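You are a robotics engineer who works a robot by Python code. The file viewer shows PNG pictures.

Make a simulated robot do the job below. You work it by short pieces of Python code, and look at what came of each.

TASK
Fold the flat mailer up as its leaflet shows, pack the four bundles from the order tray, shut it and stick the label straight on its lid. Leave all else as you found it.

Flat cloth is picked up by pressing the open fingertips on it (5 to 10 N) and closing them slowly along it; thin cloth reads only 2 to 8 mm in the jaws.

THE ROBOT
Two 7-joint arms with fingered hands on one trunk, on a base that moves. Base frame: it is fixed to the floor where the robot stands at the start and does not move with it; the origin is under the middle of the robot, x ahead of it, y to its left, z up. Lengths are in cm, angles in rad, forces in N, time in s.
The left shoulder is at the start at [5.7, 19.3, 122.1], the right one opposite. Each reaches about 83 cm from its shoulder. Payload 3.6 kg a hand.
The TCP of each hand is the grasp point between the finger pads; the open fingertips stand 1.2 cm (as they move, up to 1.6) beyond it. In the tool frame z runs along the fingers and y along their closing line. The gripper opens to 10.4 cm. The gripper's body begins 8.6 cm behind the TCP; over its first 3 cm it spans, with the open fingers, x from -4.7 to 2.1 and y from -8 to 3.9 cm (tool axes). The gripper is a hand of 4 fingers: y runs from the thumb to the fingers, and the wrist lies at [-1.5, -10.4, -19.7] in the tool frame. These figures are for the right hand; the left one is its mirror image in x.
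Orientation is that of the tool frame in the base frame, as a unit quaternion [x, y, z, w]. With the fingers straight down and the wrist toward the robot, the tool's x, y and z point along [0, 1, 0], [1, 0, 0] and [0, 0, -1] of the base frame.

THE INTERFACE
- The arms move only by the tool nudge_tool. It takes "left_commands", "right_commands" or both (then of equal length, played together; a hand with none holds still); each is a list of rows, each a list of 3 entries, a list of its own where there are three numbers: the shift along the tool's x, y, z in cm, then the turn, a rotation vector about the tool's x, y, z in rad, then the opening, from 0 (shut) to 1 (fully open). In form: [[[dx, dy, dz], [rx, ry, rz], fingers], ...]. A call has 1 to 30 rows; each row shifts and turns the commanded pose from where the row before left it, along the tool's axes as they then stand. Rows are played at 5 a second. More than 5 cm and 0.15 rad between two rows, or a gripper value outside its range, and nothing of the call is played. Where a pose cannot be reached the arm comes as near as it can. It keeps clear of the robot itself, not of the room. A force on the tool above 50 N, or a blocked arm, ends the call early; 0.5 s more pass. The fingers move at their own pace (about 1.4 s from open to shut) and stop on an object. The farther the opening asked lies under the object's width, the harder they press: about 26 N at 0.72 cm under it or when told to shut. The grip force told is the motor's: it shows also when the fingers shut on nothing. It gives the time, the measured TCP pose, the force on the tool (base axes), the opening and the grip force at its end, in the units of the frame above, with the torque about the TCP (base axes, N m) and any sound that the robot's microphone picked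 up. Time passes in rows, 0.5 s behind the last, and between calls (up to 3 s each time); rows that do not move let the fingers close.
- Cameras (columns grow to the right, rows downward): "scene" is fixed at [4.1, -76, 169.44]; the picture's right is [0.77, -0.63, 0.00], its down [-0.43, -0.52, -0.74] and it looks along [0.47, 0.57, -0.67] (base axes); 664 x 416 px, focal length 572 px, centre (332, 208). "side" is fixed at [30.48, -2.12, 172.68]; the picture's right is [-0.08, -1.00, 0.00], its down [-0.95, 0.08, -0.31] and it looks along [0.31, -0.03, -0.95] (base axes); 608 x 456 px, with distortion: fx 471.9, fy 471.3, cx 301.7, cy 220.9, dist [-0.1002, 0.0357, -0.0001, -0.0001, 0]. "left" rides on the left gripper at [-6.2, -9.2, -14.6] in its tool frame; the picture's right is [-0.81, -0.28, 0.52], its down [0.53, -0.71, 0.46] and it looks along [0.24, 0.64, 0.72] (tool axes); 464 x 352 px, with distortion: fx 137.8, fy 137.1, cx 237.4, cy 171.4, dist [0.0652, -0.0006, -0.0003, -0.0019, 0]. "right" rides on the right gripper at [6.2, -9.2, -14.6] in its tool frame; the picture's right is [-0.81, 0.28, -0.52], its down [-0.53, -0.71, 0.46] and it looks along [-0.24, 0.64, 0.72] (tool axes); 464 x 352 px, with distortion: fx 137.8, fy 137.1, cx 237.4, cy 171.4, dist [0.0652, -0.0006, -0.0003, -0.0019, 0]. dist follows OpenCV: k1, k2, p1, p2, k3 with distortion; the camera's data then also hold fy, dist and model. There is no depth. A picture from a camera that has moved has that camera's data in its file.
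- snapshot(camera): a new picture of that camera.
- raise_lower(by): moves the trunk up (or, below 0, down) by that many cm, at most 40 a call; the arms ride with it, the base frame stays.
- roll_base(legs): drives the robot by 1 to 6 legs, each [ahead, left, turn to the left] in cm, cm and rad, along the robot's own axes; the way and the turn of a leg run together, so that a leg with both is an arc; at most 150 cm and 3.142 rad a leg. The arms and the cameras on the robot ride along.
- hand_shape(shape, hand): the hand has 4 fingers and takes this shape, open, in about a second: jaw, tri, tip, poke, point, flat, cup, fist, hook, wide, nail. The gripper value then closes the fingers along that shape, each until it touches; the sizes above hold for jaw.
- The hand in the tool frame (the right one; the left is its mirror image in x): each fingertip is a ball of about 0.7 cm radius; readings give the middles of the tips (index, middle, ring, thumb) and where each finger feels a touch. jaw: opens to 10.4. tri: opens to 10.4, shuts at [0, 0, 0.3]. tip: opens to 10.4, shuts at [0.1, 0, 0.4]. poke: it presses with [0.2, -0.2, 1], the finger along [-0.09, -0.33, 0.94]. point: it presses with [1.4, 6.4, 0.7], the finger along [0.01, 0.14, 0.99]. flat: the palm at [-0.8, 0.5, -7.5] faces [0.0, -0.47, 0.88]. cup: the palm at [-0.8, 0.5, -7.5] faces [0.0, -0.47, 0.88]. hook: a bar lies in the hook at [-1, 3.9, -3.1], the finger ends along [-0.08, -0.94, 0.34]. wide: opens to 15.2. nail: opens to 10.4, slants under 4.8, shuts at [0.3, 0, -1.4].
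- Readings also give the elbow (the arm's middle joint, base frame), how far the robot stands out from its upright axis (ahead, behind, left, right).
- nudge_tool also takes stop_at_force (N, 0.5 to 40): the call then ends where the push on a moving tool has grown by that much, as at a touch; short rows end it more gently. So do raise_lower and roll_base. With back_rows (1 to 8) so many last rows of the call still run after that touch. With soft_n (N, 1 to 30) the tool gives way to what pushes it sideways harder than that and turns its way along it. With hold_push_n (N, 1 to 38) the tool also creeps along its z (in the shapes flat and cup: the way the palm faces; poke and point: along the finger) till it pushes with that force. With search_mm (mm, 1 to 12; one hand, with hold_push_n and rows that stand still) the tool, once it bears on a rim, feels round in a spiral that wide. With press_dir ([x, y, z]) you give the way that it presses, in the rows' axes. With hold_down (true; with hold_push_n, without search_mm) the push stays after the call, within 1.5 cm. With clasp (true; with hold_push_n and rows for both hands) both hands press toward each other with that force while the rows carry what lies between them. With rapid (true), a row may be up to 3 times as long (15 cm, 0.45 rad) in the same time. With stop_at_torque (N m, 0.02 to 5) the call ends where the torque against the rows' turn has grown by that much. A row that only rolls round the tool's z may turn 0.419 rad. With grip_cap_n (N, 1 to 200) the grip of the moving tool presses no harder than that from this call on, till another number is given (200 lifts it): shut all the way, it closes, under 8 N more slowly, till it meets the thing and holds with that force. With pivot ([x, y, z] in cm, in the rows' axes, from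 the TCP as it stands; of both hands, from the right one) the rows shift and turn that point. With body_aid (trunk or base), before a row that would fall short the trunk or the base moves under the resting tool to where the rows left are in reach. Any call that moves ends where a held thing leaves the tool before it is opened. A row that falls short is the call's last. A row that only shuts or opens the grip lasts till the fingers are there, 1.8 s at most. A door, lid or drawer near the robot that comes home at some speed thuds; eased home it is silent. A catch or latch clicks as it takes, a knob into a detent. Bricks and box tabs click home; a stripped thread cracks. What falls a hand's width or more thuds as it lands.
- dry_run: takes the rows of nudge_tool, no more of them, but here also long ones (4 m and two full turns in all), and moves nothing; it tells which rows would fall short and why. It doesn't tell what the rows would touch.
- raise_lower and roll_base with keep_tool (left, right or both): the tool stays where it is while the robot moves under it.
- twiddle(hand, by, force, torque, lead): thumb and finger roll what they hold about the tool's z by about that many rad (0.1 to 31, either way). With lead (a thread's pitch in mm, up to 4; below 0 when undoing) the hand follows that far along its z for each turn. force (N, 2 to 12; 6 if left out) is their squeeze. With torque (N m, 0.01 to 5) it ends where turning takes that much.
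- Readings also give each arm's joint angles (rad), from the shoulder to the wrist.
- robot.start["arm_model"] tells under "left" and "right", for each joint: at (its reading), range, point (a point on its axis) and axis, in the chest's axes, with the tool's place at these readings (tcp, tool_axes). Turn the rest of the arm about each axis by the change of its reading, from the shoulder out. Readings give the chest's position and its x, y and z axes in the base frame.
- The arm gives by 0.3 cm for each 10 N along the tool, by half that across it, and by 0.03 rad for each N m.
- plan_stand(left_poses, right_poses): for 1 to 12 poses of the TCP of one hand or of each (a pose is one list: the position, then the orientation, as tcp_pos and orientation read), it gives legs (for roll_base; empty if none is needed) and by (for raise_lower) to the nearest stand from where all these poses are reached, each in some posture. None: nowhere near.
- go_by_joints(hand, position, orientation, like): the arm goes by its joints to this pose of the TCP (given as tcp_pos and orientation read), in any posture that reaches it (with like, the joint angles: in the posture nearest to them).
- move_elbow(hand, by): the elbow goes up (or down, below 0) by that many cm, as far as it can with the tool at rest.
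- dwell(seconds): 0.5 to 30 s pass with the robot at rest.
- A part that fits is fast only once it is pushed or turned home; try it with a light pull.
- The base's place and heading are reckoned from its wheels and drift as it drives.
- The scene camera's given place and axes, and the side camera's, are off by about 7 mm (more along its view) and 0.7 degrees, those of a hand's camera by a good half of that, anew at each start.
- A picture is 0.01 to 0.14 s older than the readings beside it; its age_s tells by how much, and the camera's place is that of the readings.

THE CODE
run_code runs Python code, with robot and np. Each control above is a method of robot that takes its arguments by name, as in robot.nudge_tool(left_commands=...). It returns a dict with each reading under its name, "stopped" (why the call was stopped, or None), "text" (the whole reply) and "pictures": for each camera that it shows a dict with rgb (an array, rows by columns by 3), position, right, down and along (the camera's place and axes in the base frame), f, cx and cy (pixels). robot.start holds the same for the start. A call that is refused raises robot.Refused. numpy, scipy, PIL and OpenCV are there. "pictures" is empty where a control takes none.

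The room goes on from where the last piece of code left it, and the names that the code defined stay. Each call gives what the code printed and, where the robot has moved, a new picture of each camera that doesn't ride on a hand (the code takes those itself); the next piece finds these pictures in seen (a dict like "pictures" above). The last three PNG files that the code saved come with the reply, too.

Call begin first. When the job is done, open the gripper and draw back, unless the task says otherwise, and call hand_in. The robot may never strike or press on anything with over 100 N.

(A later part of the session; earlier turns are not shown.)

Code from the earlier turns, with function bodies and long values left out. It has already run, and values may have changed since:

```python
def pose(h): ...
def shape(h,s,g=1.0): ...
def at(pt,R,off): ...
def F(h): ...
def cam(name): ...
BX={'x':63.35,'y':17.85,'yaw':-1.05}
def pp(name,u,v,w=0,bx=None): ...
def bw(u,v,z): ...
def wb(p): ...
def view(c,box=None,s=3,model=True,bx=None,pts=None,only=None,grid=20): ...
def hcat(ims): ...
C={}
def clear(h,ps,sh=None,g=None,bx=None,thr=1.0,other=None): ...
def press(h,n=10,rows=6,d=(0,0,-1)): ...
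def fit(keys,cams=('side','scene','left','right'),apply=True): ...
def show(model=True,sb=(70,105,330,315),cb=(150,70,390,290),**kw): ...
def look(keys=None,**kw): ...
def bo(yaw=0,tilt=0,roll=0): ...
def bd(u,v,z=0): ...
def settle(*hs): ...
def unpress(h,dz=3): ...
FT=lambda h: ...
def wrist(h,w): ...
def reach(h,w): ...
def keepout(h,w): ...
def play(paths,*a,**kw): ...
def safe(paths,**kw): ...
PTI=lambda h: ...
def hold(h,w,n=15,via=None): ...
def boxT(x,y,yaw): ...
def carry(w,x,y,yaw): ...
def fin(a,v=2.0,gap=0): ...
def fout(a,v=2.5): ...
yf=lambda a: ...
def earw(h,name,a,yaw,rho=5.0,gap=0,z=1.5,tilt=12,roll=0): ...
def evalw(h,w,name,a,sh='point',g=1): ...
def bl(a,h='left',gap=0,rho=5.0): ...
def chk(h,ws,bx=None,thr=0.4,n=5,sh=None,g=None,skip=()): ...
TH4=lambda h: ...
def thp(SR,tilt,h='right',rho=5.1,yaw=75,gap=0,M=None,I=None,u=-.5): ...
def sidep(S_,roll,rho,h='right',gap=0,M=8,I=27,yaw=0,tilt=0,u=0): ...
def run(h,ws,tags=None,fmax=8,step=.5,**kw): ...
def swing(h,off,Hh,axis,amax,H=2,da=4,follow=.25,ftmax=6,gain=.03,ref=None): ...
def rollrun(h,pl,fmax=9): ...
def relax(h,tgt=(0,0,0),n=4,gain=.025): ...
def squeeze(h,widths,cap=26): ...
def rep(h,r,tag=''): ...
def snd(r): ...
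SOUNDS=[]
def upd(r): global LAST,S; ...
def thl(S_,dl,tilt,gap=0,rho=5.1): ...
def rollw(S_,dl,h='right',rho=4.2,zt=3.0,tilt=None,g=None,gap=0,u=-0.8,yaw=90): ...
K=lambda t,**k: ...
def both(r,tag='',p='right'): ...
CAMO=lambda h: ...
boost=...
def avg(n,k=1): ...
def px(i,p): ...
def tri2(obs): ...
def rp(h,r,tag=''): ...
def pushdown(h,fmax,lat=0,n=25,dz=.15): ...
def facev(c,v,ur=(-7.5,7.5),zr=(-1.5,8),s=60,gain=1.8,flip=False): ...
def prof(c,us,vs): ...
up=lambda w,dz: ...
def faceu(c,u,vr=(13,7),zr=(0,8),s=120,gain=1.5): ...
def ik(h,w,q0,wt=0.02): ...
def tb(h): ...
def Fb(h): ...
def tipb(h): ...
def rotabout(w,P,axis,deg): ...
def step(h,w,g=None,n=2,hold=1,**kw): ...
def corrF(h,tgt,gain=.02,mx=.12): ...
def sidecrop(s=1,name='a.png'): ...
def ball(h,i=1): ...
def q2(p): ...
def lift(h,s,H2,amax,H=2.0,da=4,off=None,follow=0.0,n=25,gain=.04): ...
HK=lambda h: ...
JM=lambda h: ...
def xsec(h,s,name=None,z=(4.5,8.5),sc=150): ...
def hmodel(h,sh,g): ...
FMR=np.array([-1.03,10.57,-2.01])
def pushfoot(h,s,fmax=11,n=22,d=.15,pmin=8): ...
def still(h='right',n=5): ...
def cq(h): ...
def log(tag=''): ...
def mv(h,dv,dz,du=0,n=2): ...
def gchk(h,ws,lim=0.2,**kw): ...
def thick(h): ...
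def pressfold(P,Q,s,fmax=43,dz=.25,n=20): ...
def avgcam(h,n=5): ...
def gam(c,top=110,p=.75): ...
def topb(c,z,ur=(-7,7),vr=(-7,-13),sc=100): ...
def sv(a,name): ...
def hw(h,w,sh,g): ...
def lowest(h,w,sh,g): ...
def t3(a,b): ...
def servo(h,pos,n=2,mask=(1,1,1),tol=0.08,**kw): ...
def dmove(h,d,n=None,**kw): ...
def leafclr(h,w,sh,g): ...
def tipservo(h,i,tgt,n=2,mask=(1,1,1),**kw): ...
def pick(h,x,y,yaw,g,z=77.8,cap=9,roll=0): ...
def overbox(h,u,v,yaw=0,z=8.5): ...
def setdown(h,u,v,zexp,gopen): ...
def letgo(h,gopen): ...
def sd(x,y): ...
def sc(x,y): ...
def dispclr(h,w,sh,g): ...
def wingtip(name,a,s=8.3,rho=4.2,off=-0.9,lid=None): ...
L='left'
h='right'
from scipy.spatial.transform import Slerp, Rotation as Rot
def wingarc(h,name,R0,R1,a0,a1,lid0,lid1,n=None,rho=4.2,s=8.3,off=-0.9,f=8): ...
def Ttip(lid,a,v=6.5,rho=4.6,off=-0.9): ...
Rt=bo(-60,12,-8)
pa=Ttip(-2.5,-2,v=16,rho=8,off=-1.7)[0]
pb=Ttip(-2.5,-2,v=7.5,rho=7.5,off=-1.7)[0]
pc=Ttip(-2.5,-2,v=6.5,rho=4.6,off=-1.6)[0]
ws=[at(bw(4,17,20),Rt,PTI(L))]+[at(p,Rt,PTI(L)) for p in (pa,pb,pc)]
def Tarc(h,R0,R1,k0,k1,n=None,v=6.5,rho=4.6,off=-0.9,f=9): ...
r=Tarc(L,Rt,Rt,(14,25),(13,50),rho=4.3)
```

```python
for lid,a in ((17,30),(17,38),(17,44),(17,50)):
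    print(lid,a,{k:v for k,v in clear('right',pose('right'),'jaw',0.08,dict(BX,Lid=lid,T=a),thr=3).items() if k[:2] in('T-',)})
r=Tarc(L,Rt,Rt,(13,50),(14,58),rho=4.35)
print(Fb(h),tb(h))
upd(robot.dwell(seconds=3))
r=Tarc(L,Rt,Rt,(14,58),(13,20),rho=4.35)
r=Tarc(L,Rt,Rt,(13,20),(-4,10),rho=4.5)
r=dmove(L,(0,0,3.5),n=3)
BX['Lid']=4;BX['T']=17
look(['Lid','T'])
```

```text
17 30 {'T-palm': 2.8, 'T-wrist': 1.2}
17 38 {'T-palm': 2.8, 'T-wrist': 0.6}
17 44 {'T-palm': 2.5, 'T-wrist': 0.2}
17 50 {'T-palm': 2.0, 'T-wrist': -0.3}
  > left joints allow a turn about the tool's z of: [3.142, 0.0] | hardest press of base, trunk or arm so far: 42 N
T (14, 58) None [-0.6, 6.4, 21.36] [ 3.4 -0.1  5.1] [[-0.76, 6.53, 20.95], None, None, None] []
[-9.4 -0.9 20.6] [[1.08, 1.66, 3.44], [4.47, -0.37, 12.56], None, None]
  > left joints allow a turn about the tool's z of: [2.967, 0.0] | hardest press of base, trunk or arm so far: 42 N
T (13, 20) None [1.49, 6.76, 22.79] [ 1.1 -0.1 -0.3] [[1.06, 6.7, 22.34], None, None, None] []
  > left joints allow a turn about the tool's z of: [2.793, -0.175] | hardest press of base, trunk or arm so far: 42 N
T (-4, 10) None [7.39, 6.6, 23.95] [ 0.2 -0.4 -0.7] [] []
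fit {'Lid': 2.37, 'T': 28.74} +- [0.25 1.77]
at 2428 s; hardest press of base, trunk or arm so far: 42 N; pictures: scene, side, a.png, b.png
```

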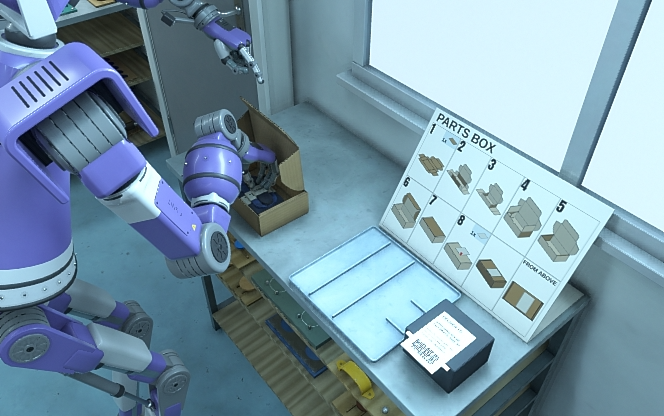

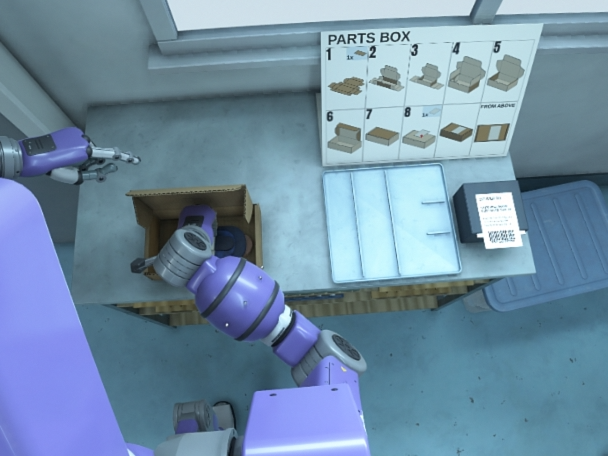

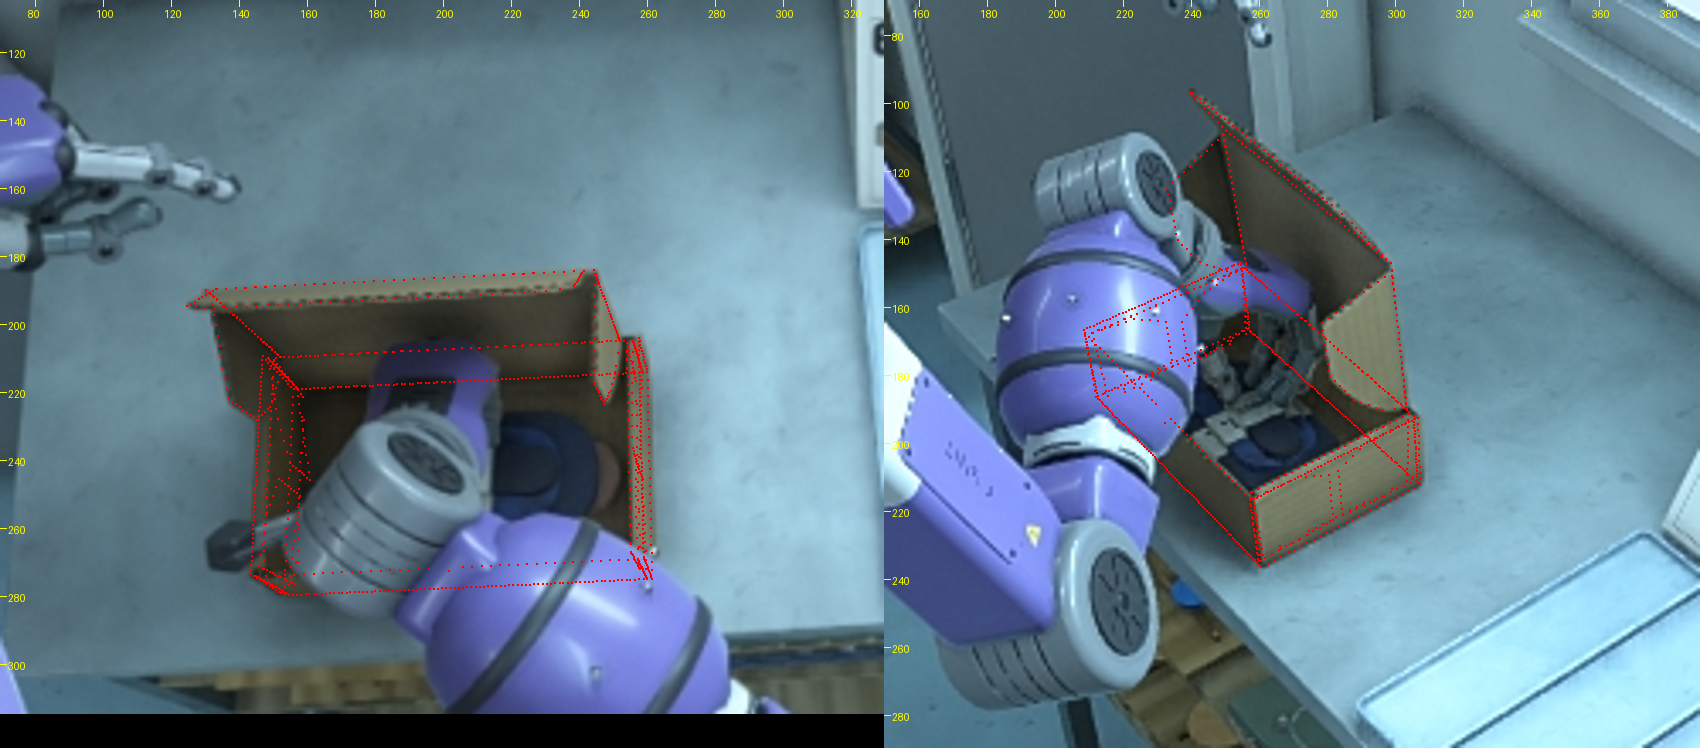

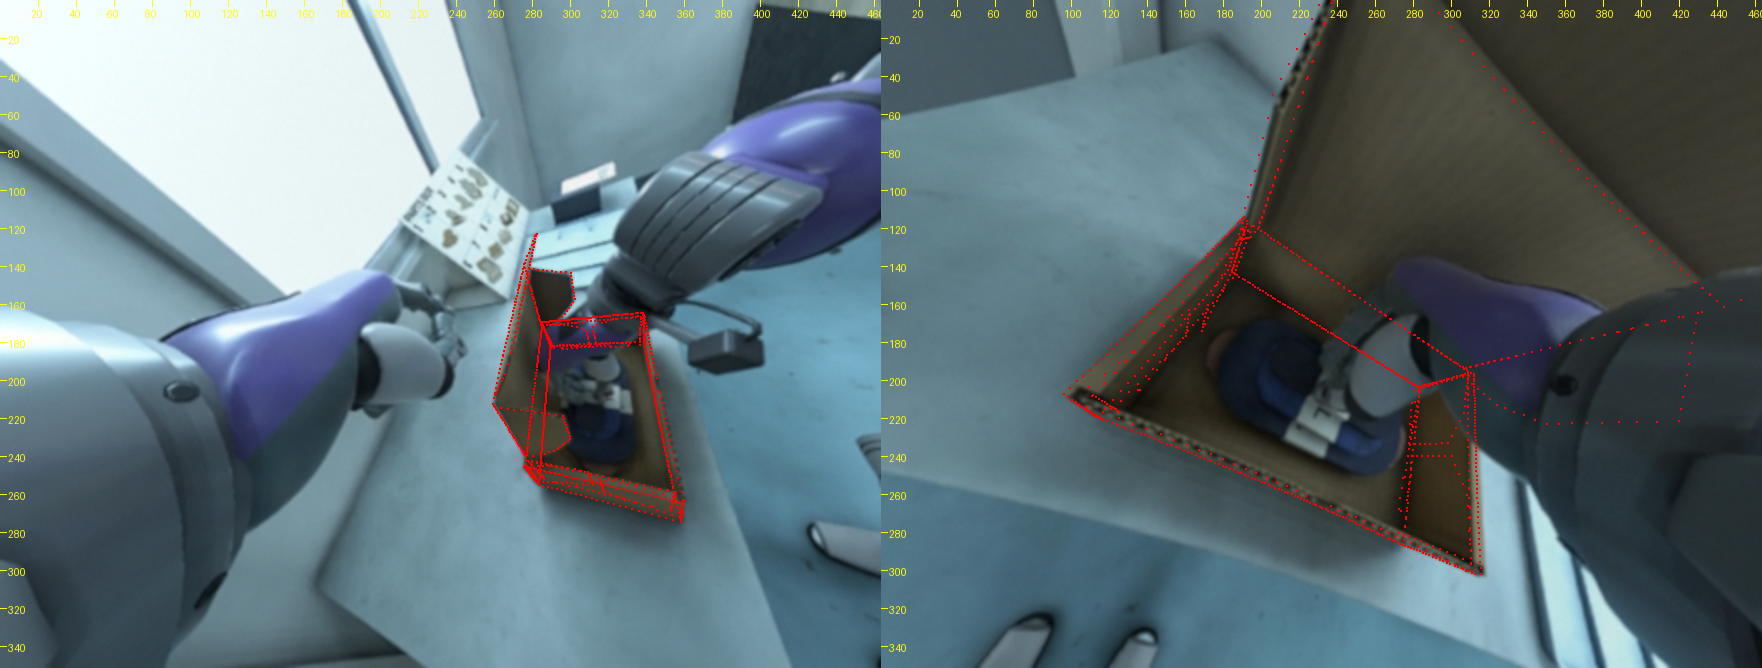

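```python
ws=[at(bw(1.2,6.5,27.2),Rt,PTI(L)),at(bw(1.2,6.5,23.0),Rt,PTI(L))]
print(chk(L,ws,sh='point',g=1.0,thr=1.5))
r=safe({L:ws},step=1.5)
ws=[at(bw(u,6.5,z),Rt,PTI(L)) for u,z in ((4,23.2),(7,23.2),(9.5,22.8),(12.0,22.2))]
print(reach(L,ws[-1]),keepout(L,ws[-1]))
r=play({L:ws},step=0.8,stop_at_force=5); print(r['stopped'],tipb(L)[0],Fb(L),tb(L))
upd(robot.dwell(seconds=3))
ws=[at(bw(u,6.5,z),Rt,PTI(L)) for u,z in ((9.5,22.8),(7,23.2),(3.5,23.2),(3.0,27.5))]
r=play({L:ws},step=1.0,stop_at_force=5); print(r['stopped'],tipb(L)[0],Fb(L),tb(L))
BX['Lid']=-16;BX['T']=26
look(['Lid','T'])
```

```text
{'T-index': (0.5, 1)}
46.2 []
  > left joints allow a turn about the tool's z of: [2.269, -0.175] | hardest press of base, trunk or arm so far: 42 N
None [11.88, 6.47, 22.29] [-1.2  1.4 -0.3] [[12.57, 6.13, 22.11], None, None, None]
  > left joints allow a turn about the tool's z of: [2.967, 0.0] | hardest press of base, trunk or arm so far: 42 N
None [3.0, 6.51, 27.34] [0.3 0.9 0.6] []
fit {'Lid': -18.29, 'T': 35.17} +- [0.28 0.74]
at 2444 s; hardest press of base, trunk or arm so far: 42 N; pictures: scene, side, a.png, b.png
```

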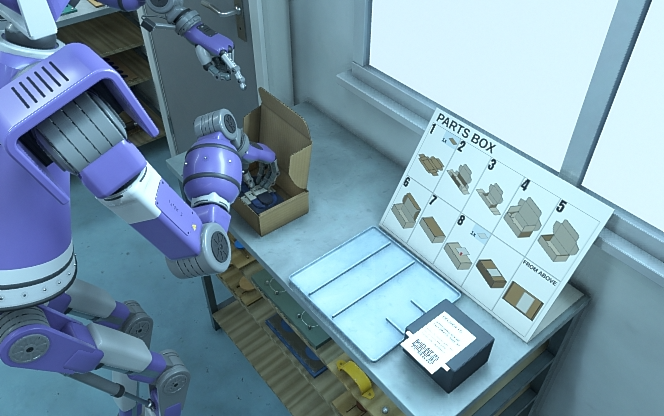

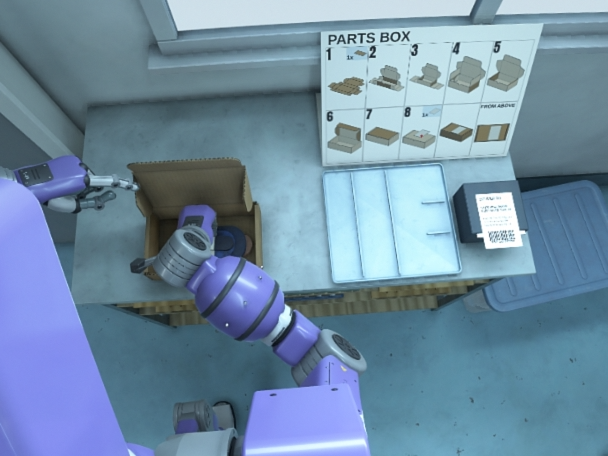

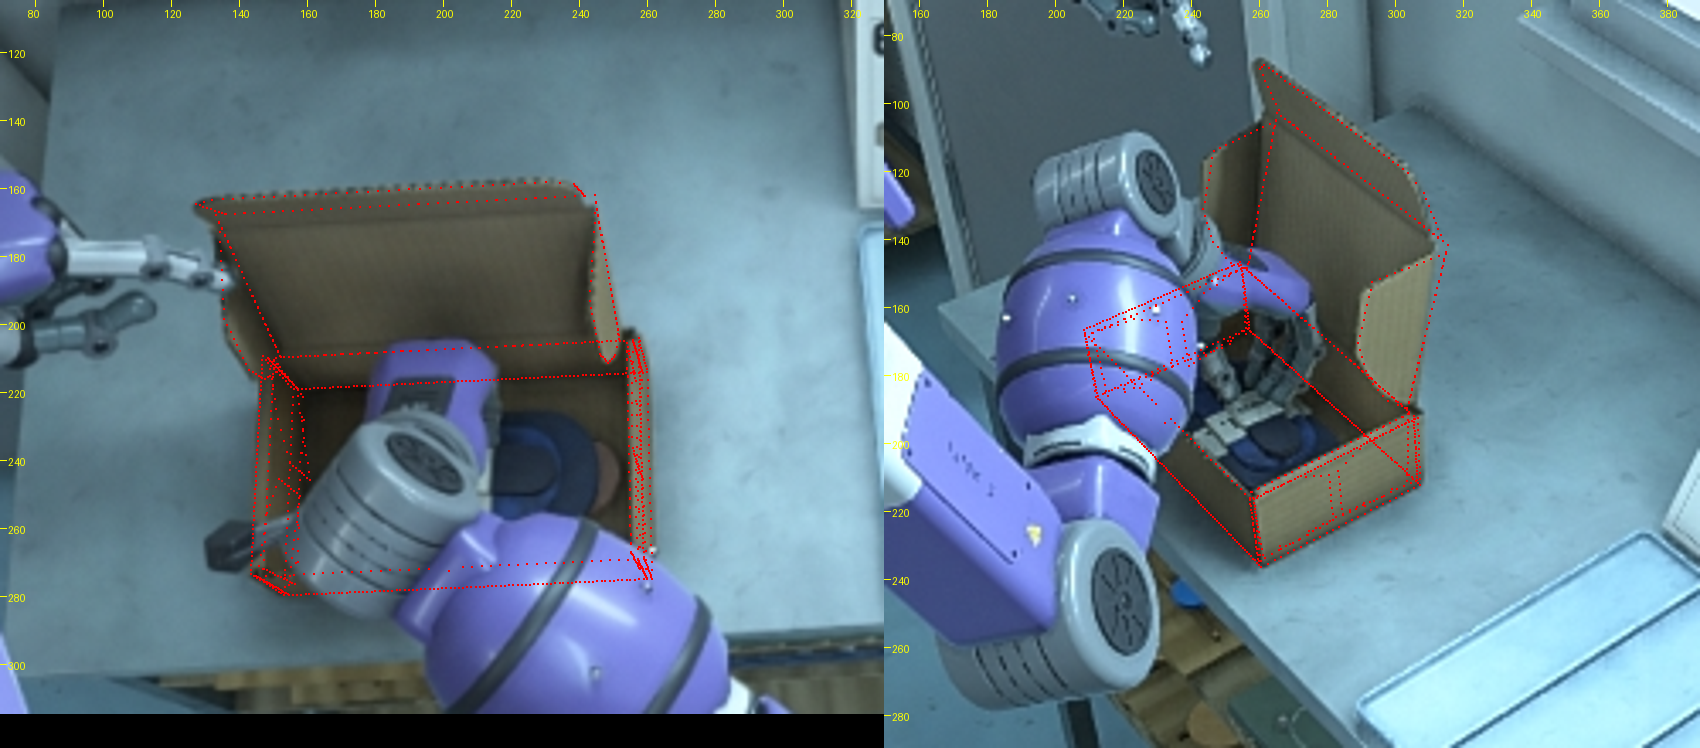

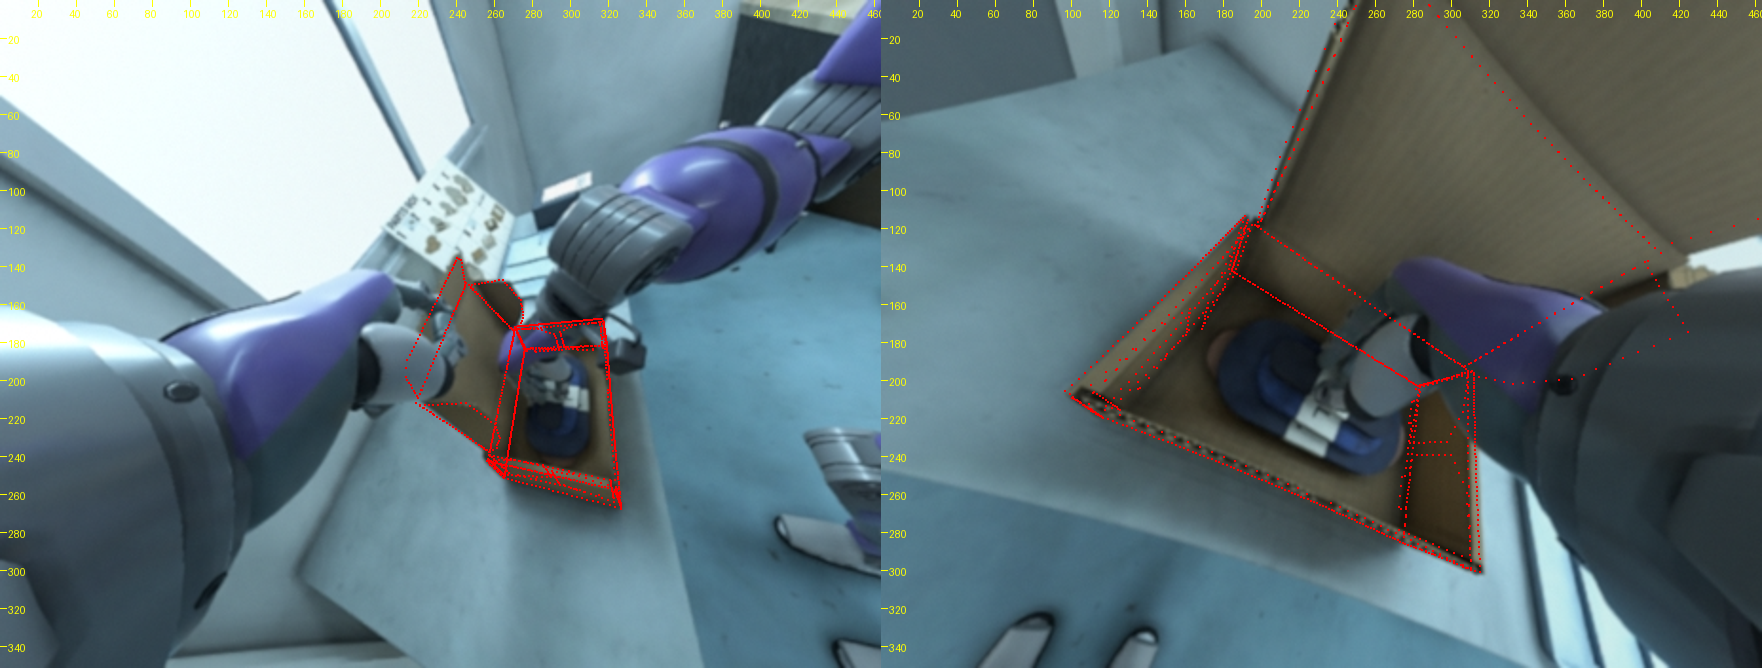

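```python
BX['B']=86;BX['Lid']=-10;BX['T']=27
fit(['B','Lid','T'])
c=avgcam('side',3) if False else C['side']
sv(hcat([view(boost(c,1.6),(120,150,280,240),7,model=False),view(boost(C['scene'],1.4),(270,120,340,210),7,model=False)]),'a.png')
sv(hcat([view(boost(c,1.6),(120,150,280,240),7),view(boost(C['scene'],1.4),(270,120,340,210),7)]),'b.png')
```

```text
fit {'B': 83.4, 'Lid': -5.11, 'T': 27.3} +- [0.2  0.27 0.74]
at 2444 s; hardest press of base, trunk or arm so far: 42 N; pictures: a.png, b.png
```

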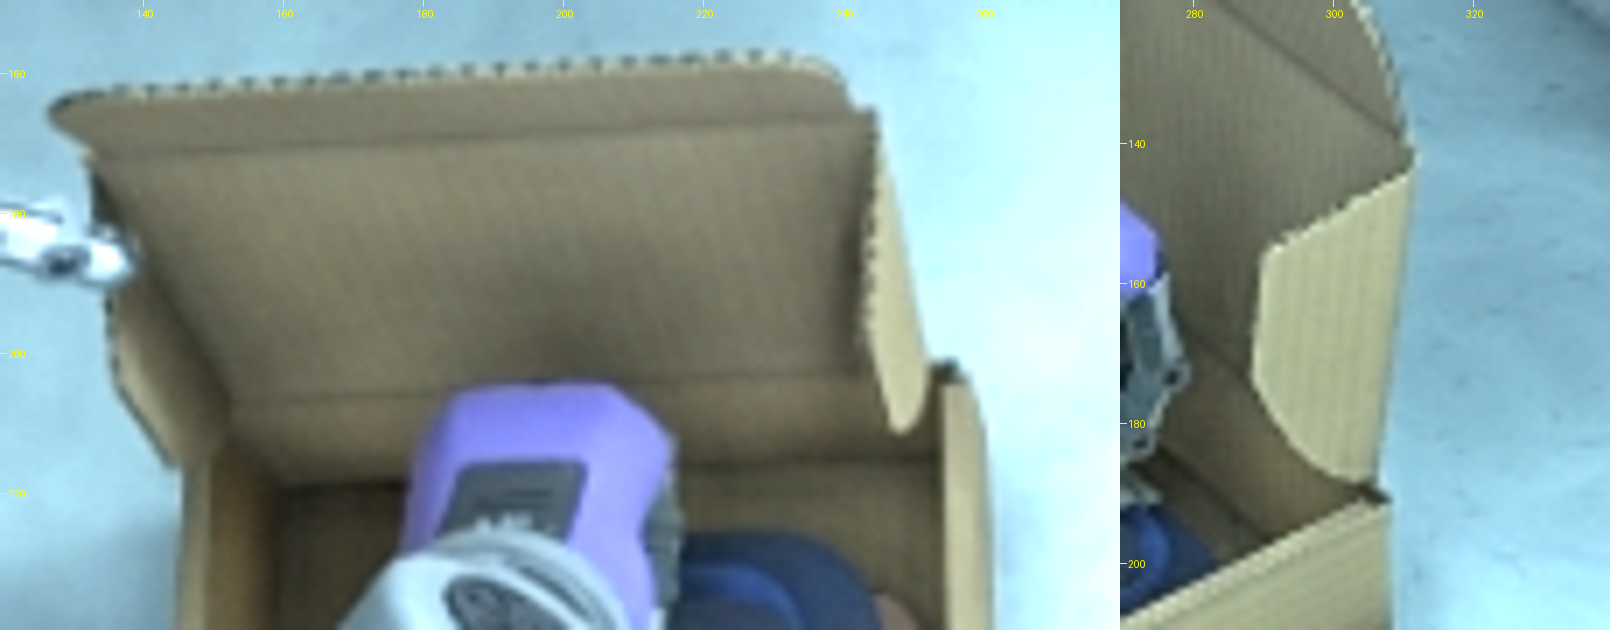

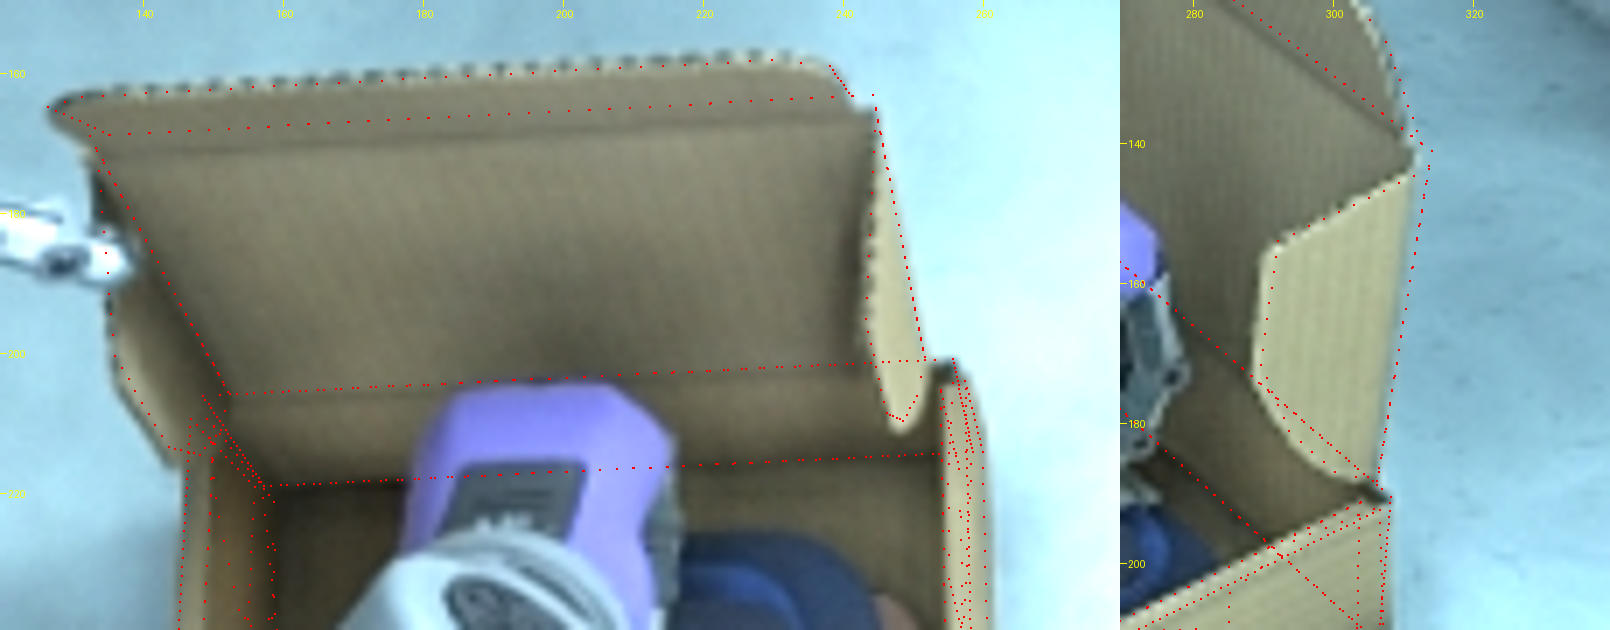

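```python
BX.update(B=86,Lid=-6.5,T=22)
print(FMR, FT('right'))
Q,l=hmodel('right','flat',1.0)
for nm in np.unique(l):
    m=l==nm; print(nm,Q[m][[0,-1]].round(1).tolist())
def fulc(v,s,yaw,tilt,lid=-6.5,gap=0.9):
    p=pp('Lid',12.95+s,v,gap,dict(BX,Lid=lid)); return at(p,bo(yaw,tilt),FMR)
for v,s,yaw,tilt in [(2,11.2,0,28),(2,11.2,0,32),(2,11.0,0,24),(4,11.2,20,30),(4,11.2,10,30)]:
    w=fulc(v,s,yaw,tilt)
    print((v,s,yaw,tilt),reach(h,w),wrist(h,w).round(0),[{k:x for k,x in clear(h,w,'flat',1.0,dict(BX,T=a),thr=1.0).items()} for a in (45,85,100)])
for o in [(-60,12,-8),(-50,5,-10),(-60,0,-8),(-70,5,-8)]:
  for v in (3.5,):
    R=bo(*o); out=[]
    for a in (22,45,70,100):
        p,bx=Ttip(-6.5,a,v=v,rho=4.6); w=at(p,R,PTI(L))
        out.append({k:x for k,x in clear(L,w,'point',1.0,bx,thr=0.8).items() if not(k=='T-index' and x>-0.06)})
    print(o,v,reach(L,w),out)
```

```text
[-1.03 10.57 -2.01] [-1.08 10.5  -1.7 ]
cam [[6.4, -9.8, -15.3, 2.4], [3.5, -9.5, -16.5, 1.5]]
index [[0.9, 3.3, -8.0, 1.0], [1.1, 9.3, -2.0, 0.7]]
mid [[-1.2, 3.5, -8.0, 1.0], [-3.2, 9.6, -2.2, 0.7]]
palm [[-2.7, -4.8, -11.6, 2.2], [0.1, 3.2, -8.4, 1.2]]
thumb [[0.8, -1.8, -10.0, 1.4], [4.1, 5.6, -4.7, 0.7]]
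wrist [[-1.4, -6.0, -13.8, 3.2], [-1.5, -10.4, -19.7, 4.8]]
(2, 11.2, 0, 28) 36.5 [40. 18. 99.] [{'Lid-mid': -0.1}, {'Lid-mid': -0.1, 'T-mid': 0.8}, {'Lid-mid': -0.1, 'T-mid': -0.7, 'T-thumb': 1.0, 'T-index': -0.1}]
(2, 11.2, 0, 32) 37.5 [39. 18. 98.] [{'Lid-mid': -0.1}, {'Lid-mid': -0.1}, {'Lid-mid': -0.1, 'T-mid': -0.3, 'T-index': 0.2}]
(2, 11.0, 0, 24) 35.7 [ 40.  18. 101.] [{'Lid-mid': -0.1}, {'Lid-mid': -0.1, 'T-mid': 0.7}, {'Lid-mid': -0.1, 'T-mid': -0.8, 'T-thumb': 0.9, 'T-index': -0.3}]
(4, 11.2, 20, 30) 34.5 [41. 11. 98.] [{'Lid-mid': -0.1}, {'Lid-mid': -0.1, 'T-mid': 0.9}, {'Lid-mid': -0.1, 'T-mid': -0.5, 'T-index': 0.1}]
(4, 11.2, 10, 30) 35.8 [40. 15. 98.] [{'Lid-mid': -0.1}, {'Lid-mid': -0.1, 'T-mid': 0.9}, {'Lid-mid': -0.1, 'T-mid': -0.5, 'T-index': 0.1}]
(-60, 12, -8) 3.5 39.6 [{'T-mid': 0.4, 'T-thumb': 0.6}, {}, {}, {}]
(-50, 5, -10) 3.5 37.5 [{'T-mid': 0.5}, {}, {}, {}]
(-60, 0, -8) 3.5 40.7 [{}, {}, {}, {}]
(-70, 5, -8) 3.5 43.3 [{'T-thumb': 0.8}, {}, {}, {}]
at 2444 s; hardest press of base, trunk or arm so far: 42 N; pictures: none, as the robot has not moved
```

```python
unpress(h,1.5); settle(h)
wf=fulc(3.3,10.8,10,35); wpre=(wf[0]+bd(-5,0,0.5),wf[1])
wa=(bw(-1.5,0.5,9),bo(0,0))
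print(chk(h,[wa,wpre],sh='jaw',g=0.08,thr=1.5),chk(h,[wa,wpre],sh='flat',g=1.0,thr=1.5) ,reach(h,wpre),wb(wpre[0]))
gchk(h,[wa,wpre],0.4,sh='jaw',g=0.08)
Rt2=bo(-62,0,-8)
r=safe({L:[at(bw(5,8,29),Rt2,PTI(L))]},step=2)
r=safe({h:[wa,wpre]},step=1.5)
shape(h,'flat',1.0)
print(tipb(h))
look(['x','y','yaw','B','Lid','T'])
```

```text
! off right 1.21 0.027
{} {'B-index': (1.3, 0), 'Lid-mid': (-1.0, 0), 'Lid-thumb': (1.2, 0), 'Lid-index': (-0.9, 0)} 34.4 [-4.4   3.01 10.01]
[[1.63, 5.17, 16.95], [3.02, 3.21, 17.01], [2.43, 1.0, 16.46], [-3.57, 7.79, 16.83]]
fit {'x': 58.01, 'y': 15.6, 'yaw': -2.17, 'B': 86.19, 'Lid': -5.79, 'T': 18.27} +- [0.03 0.04 0.24 0.22 0.28 0.77]
at 2449 s; hardest press of base, trunk or arm so far: 42 N; pictures: scene, side, a.png, b.png
```

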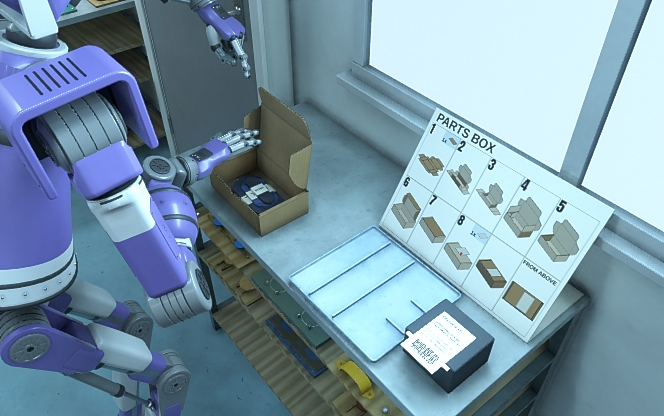

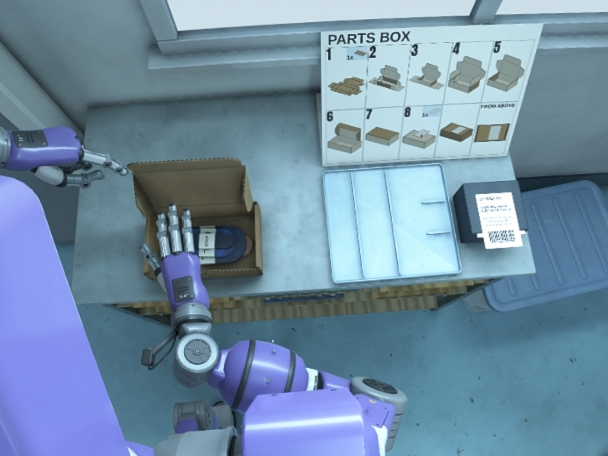

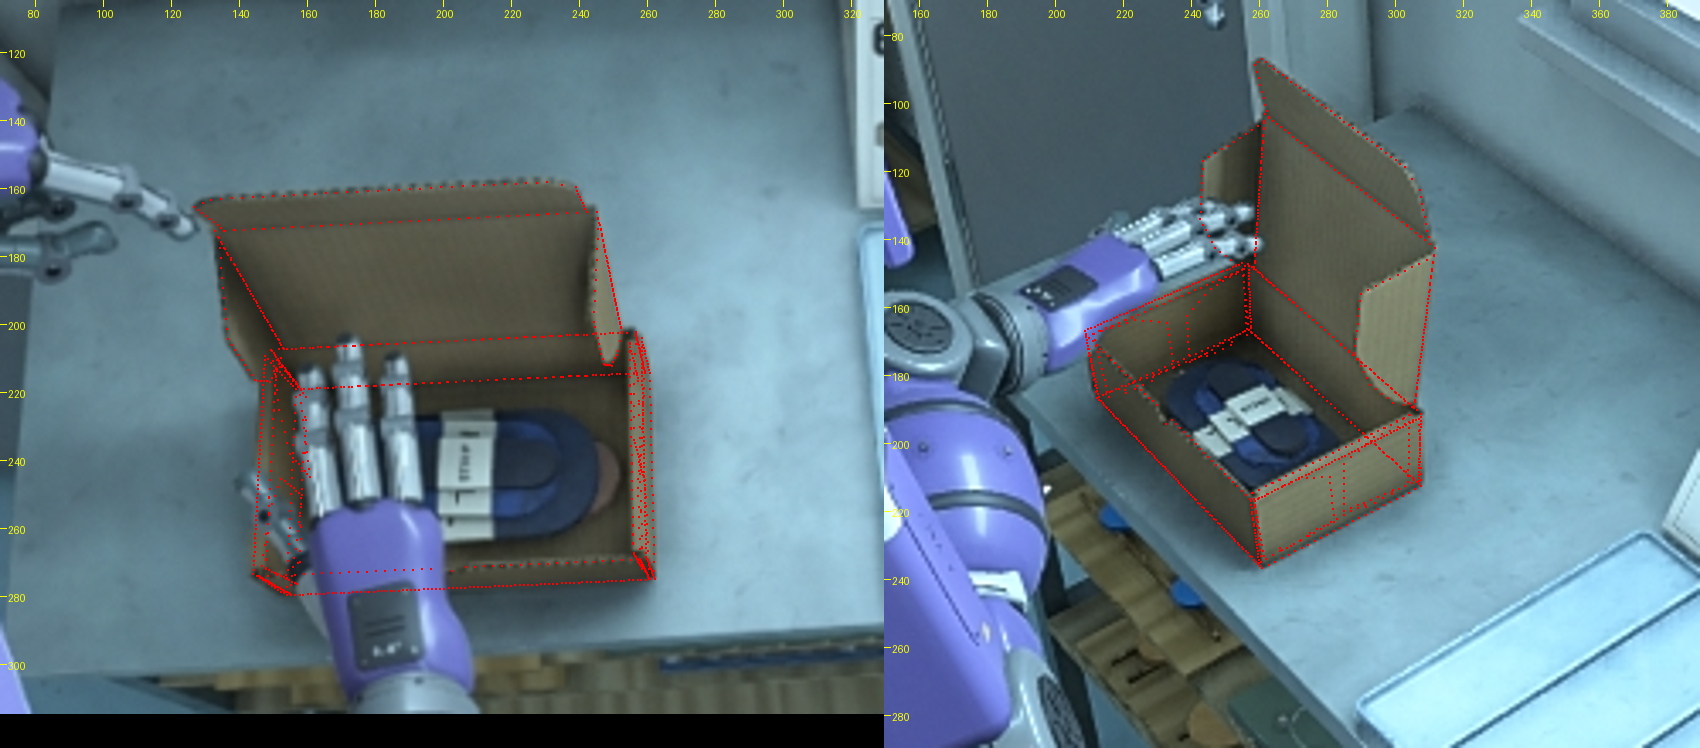

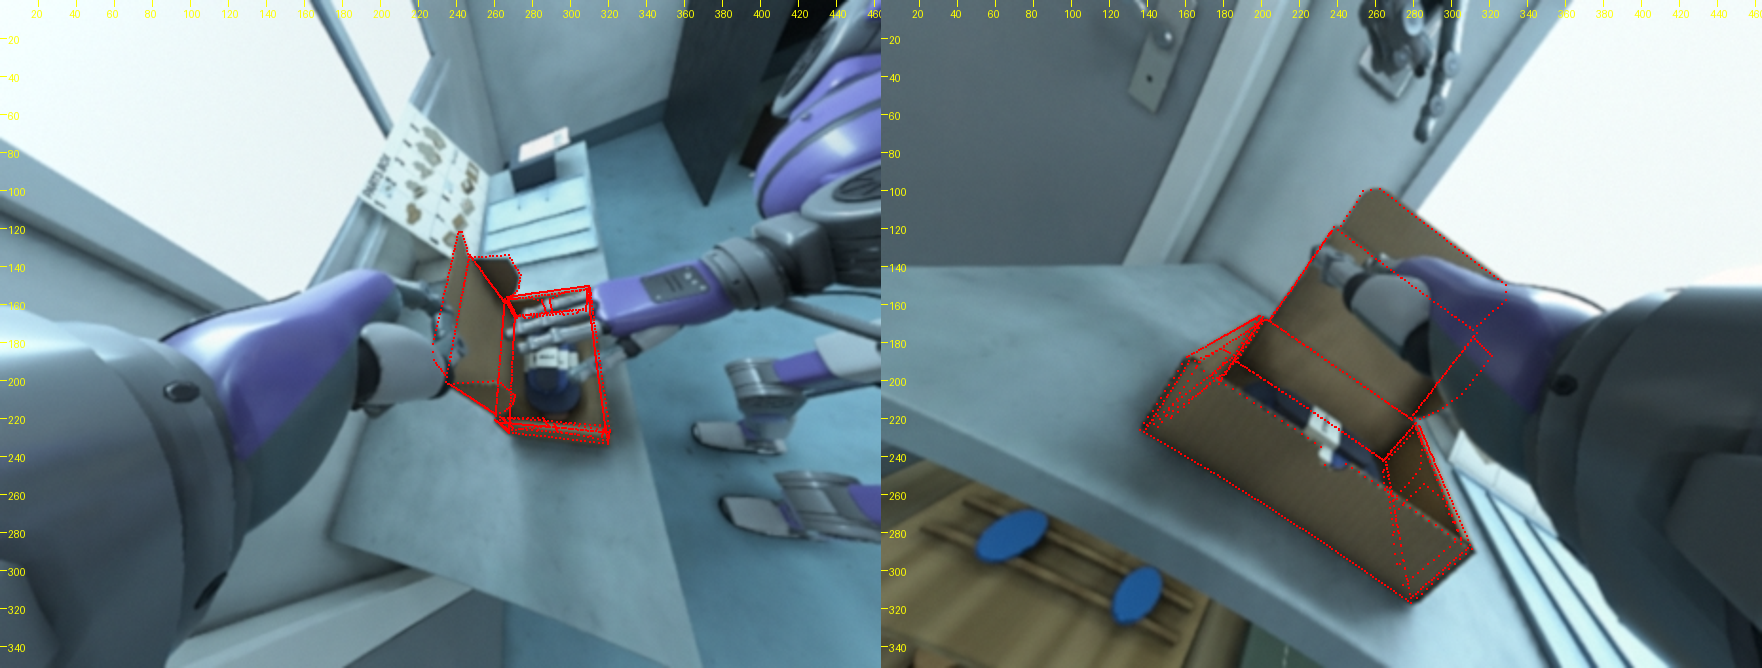

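```python
wf=fulc(3.3,10.8,10,35,lid=BX['Lid'],gap=0.95)
r=safe({h:[wf]},step=0.8,stop_at_force=2.5)
print(tipservo(h,1,wf[0]+wf[1].apply(FMR)),wf[0]+wf[1].apply(FMR),tb(h))
l0=BX['Lid']
pb=Ttip(l0,18,v=3.5,rho=7.8,off=-1.7)[0]; pc=Ttip(l0,18,v=3.5,rho=4.7,off=-1.5)[0]
ws=[at(p,Rt2,PTI(L)) for p in (pb+np.array([0,0,1.5]),pb,pc)]
print(chk(L,ws,sh='point',g=1.0,thr=1.5))
gchk(L,ws,0.2,sh='point',g=1.0)
r=safe({L:ws[:2]},step=2.0)
r=safe({L:ws[2:]},step=0.8,stop_at_force=3); print(r['stopped'],tipb(L)[0],wb(pc),Fb(L),tb(L))
r=Tarc(L,Rt2,Rt2,(l0,12),(l0,45),v=3.5,rho=4.7)
print(Fb(h),tb(h))
BX['T']=43
look(['x','y','yaw','Lid','T'])
```

```text
[66.12 18.53 93.26] [66.06 18.6  93.24] []
{'T-index': (0.7, 2), 'T-thumb': (1.2, 2)}
None [9.98, 3.46, 23.82] [10.    3.5  23.93] [ 1.4 -1.4 -0.7] []
  > left joints allow a turn about the tool's z of: [2.618, -0.349] | hardest press of base, trunk or arm so far: 42 N
T (-5.79, 45) None [7.11, 3.35, 23.35] [1.9 1.  1. ] [[6.67, 3.39, 23.1], None, None, None] []
[-3.1 -0.4  0.3] [None, [8.52, 2.93, 17.96], None, None]
fit {'x': 58.58, 'y': 15.68, 'yaw': -4.1, 'Lid': -1.56, 'T': 36.36} +- [0.02 0.03 0.19 0.36 1.78]
at 2459 s; hardest press of base, trunk or arm so far: 42 N; pictures: scene, side, a.png, b.png
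```

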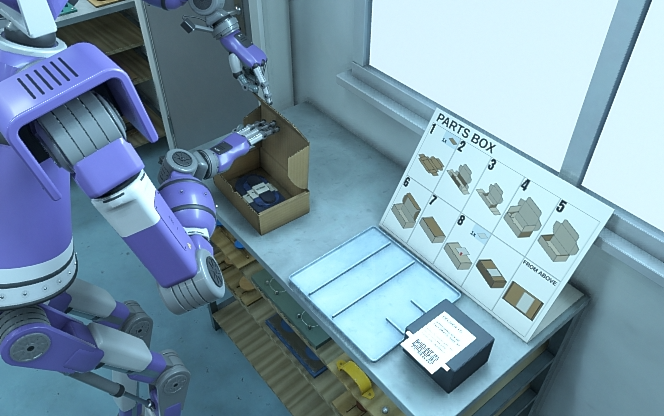

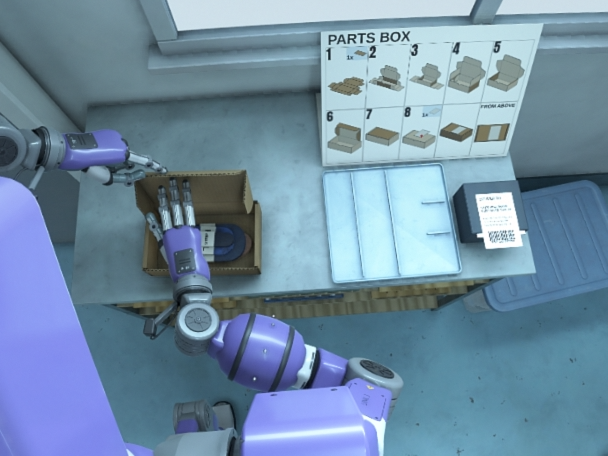

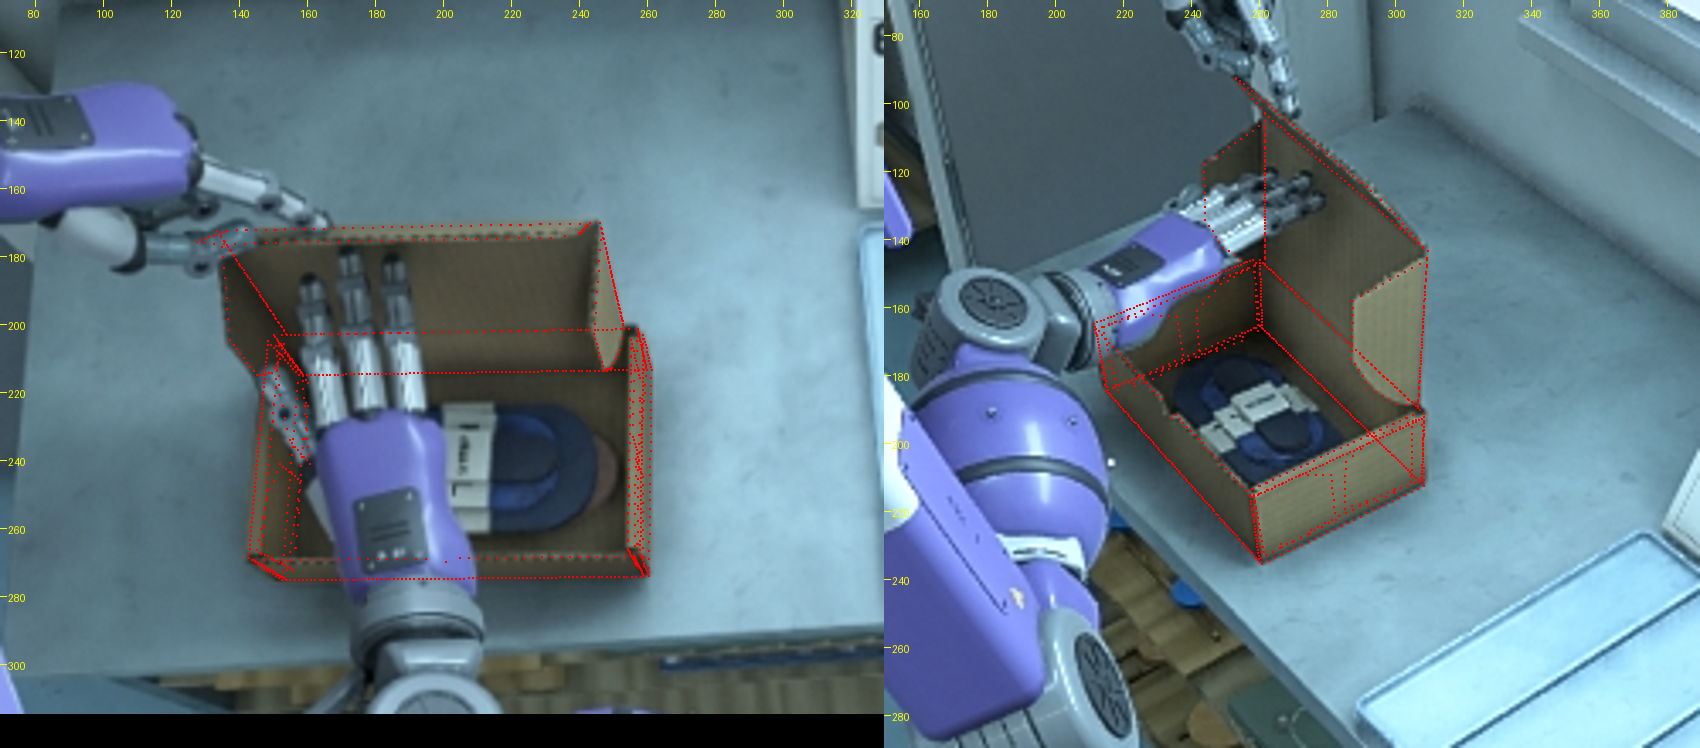

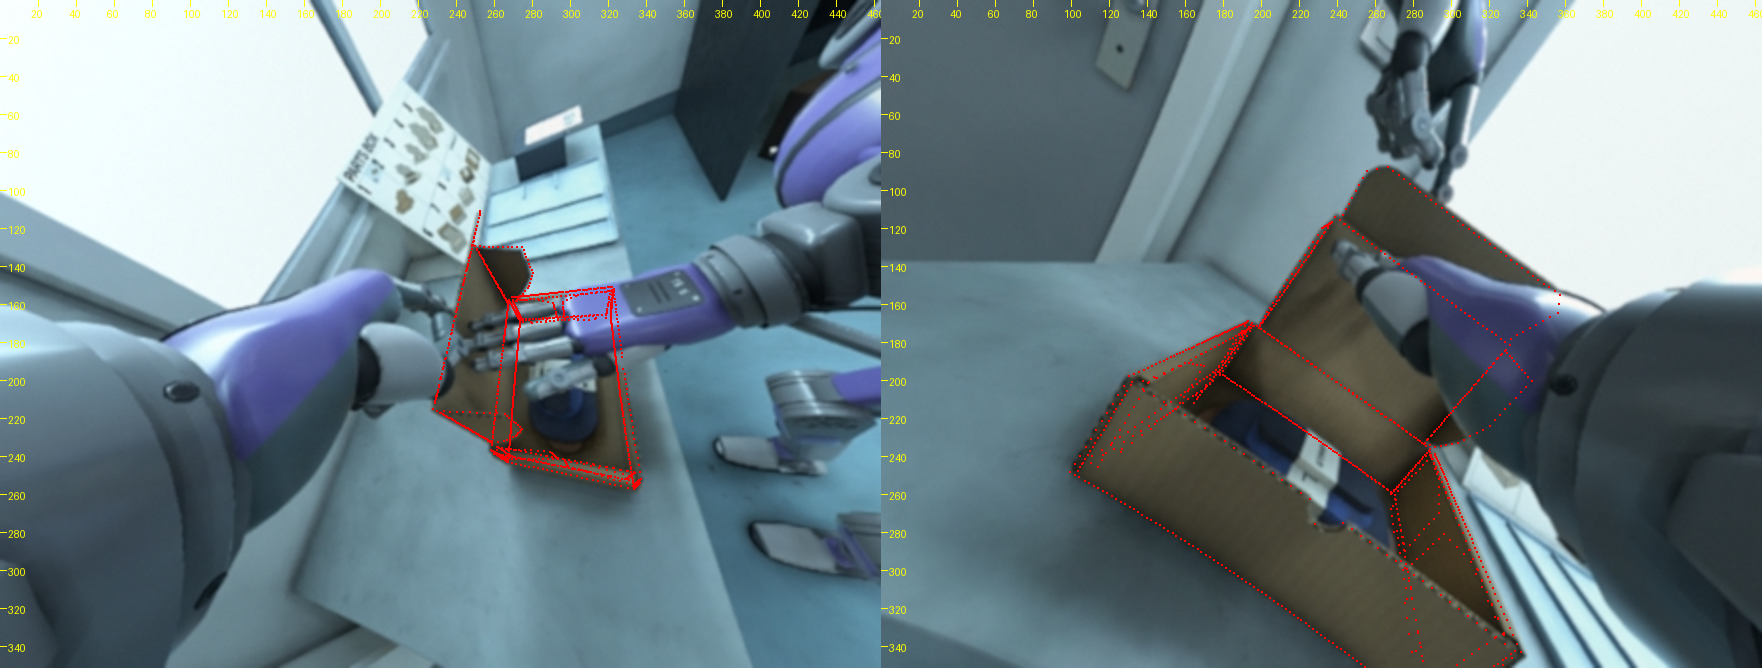

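```python
def fitq(keys):
    for n in ('side','scene','left','right'): C[n]=cam(n)
    fit(keys)
for a0,a1 in ((38,52),(50,66)):
    l0=BX['Lid']
    r=Tarc(L,Rt2,Rt2,(l0,a0),(l0,a1+3),v=3.2,rho=4.6)
    print(Fb(h),tb(h))
    BX['T']=a1
    fitq(['x','y','yaw','Lid','T'])
    if r['stopped'] or BX['Lid']>6: break
show()
```

```text
> left joints allow a turn about the tool's z of: [2.618, -0.175] | hardest press of base, trunk or arm so far: 42 N
T (-1.56, 55) None [5.43, 3.09, 23.06] [3.6 0.8 1.6] [[5.0, 3.02, 22.76], None, None, None] []
[-4.8 -0.8 -0.1] [None, [7.85, 3.05, 18.04], None, None]
fit {'x': 60.19, 'y': 15.37, 'yaw': -3.43, 'Lid': 6.86, 'T': 34.73} +- [0.02 0.03 0.19 0.38 3.54]
at 2460 s; hardest press of base, trunk or arm so far: 42 N; pictures: scene, side, a.png, b.png
```

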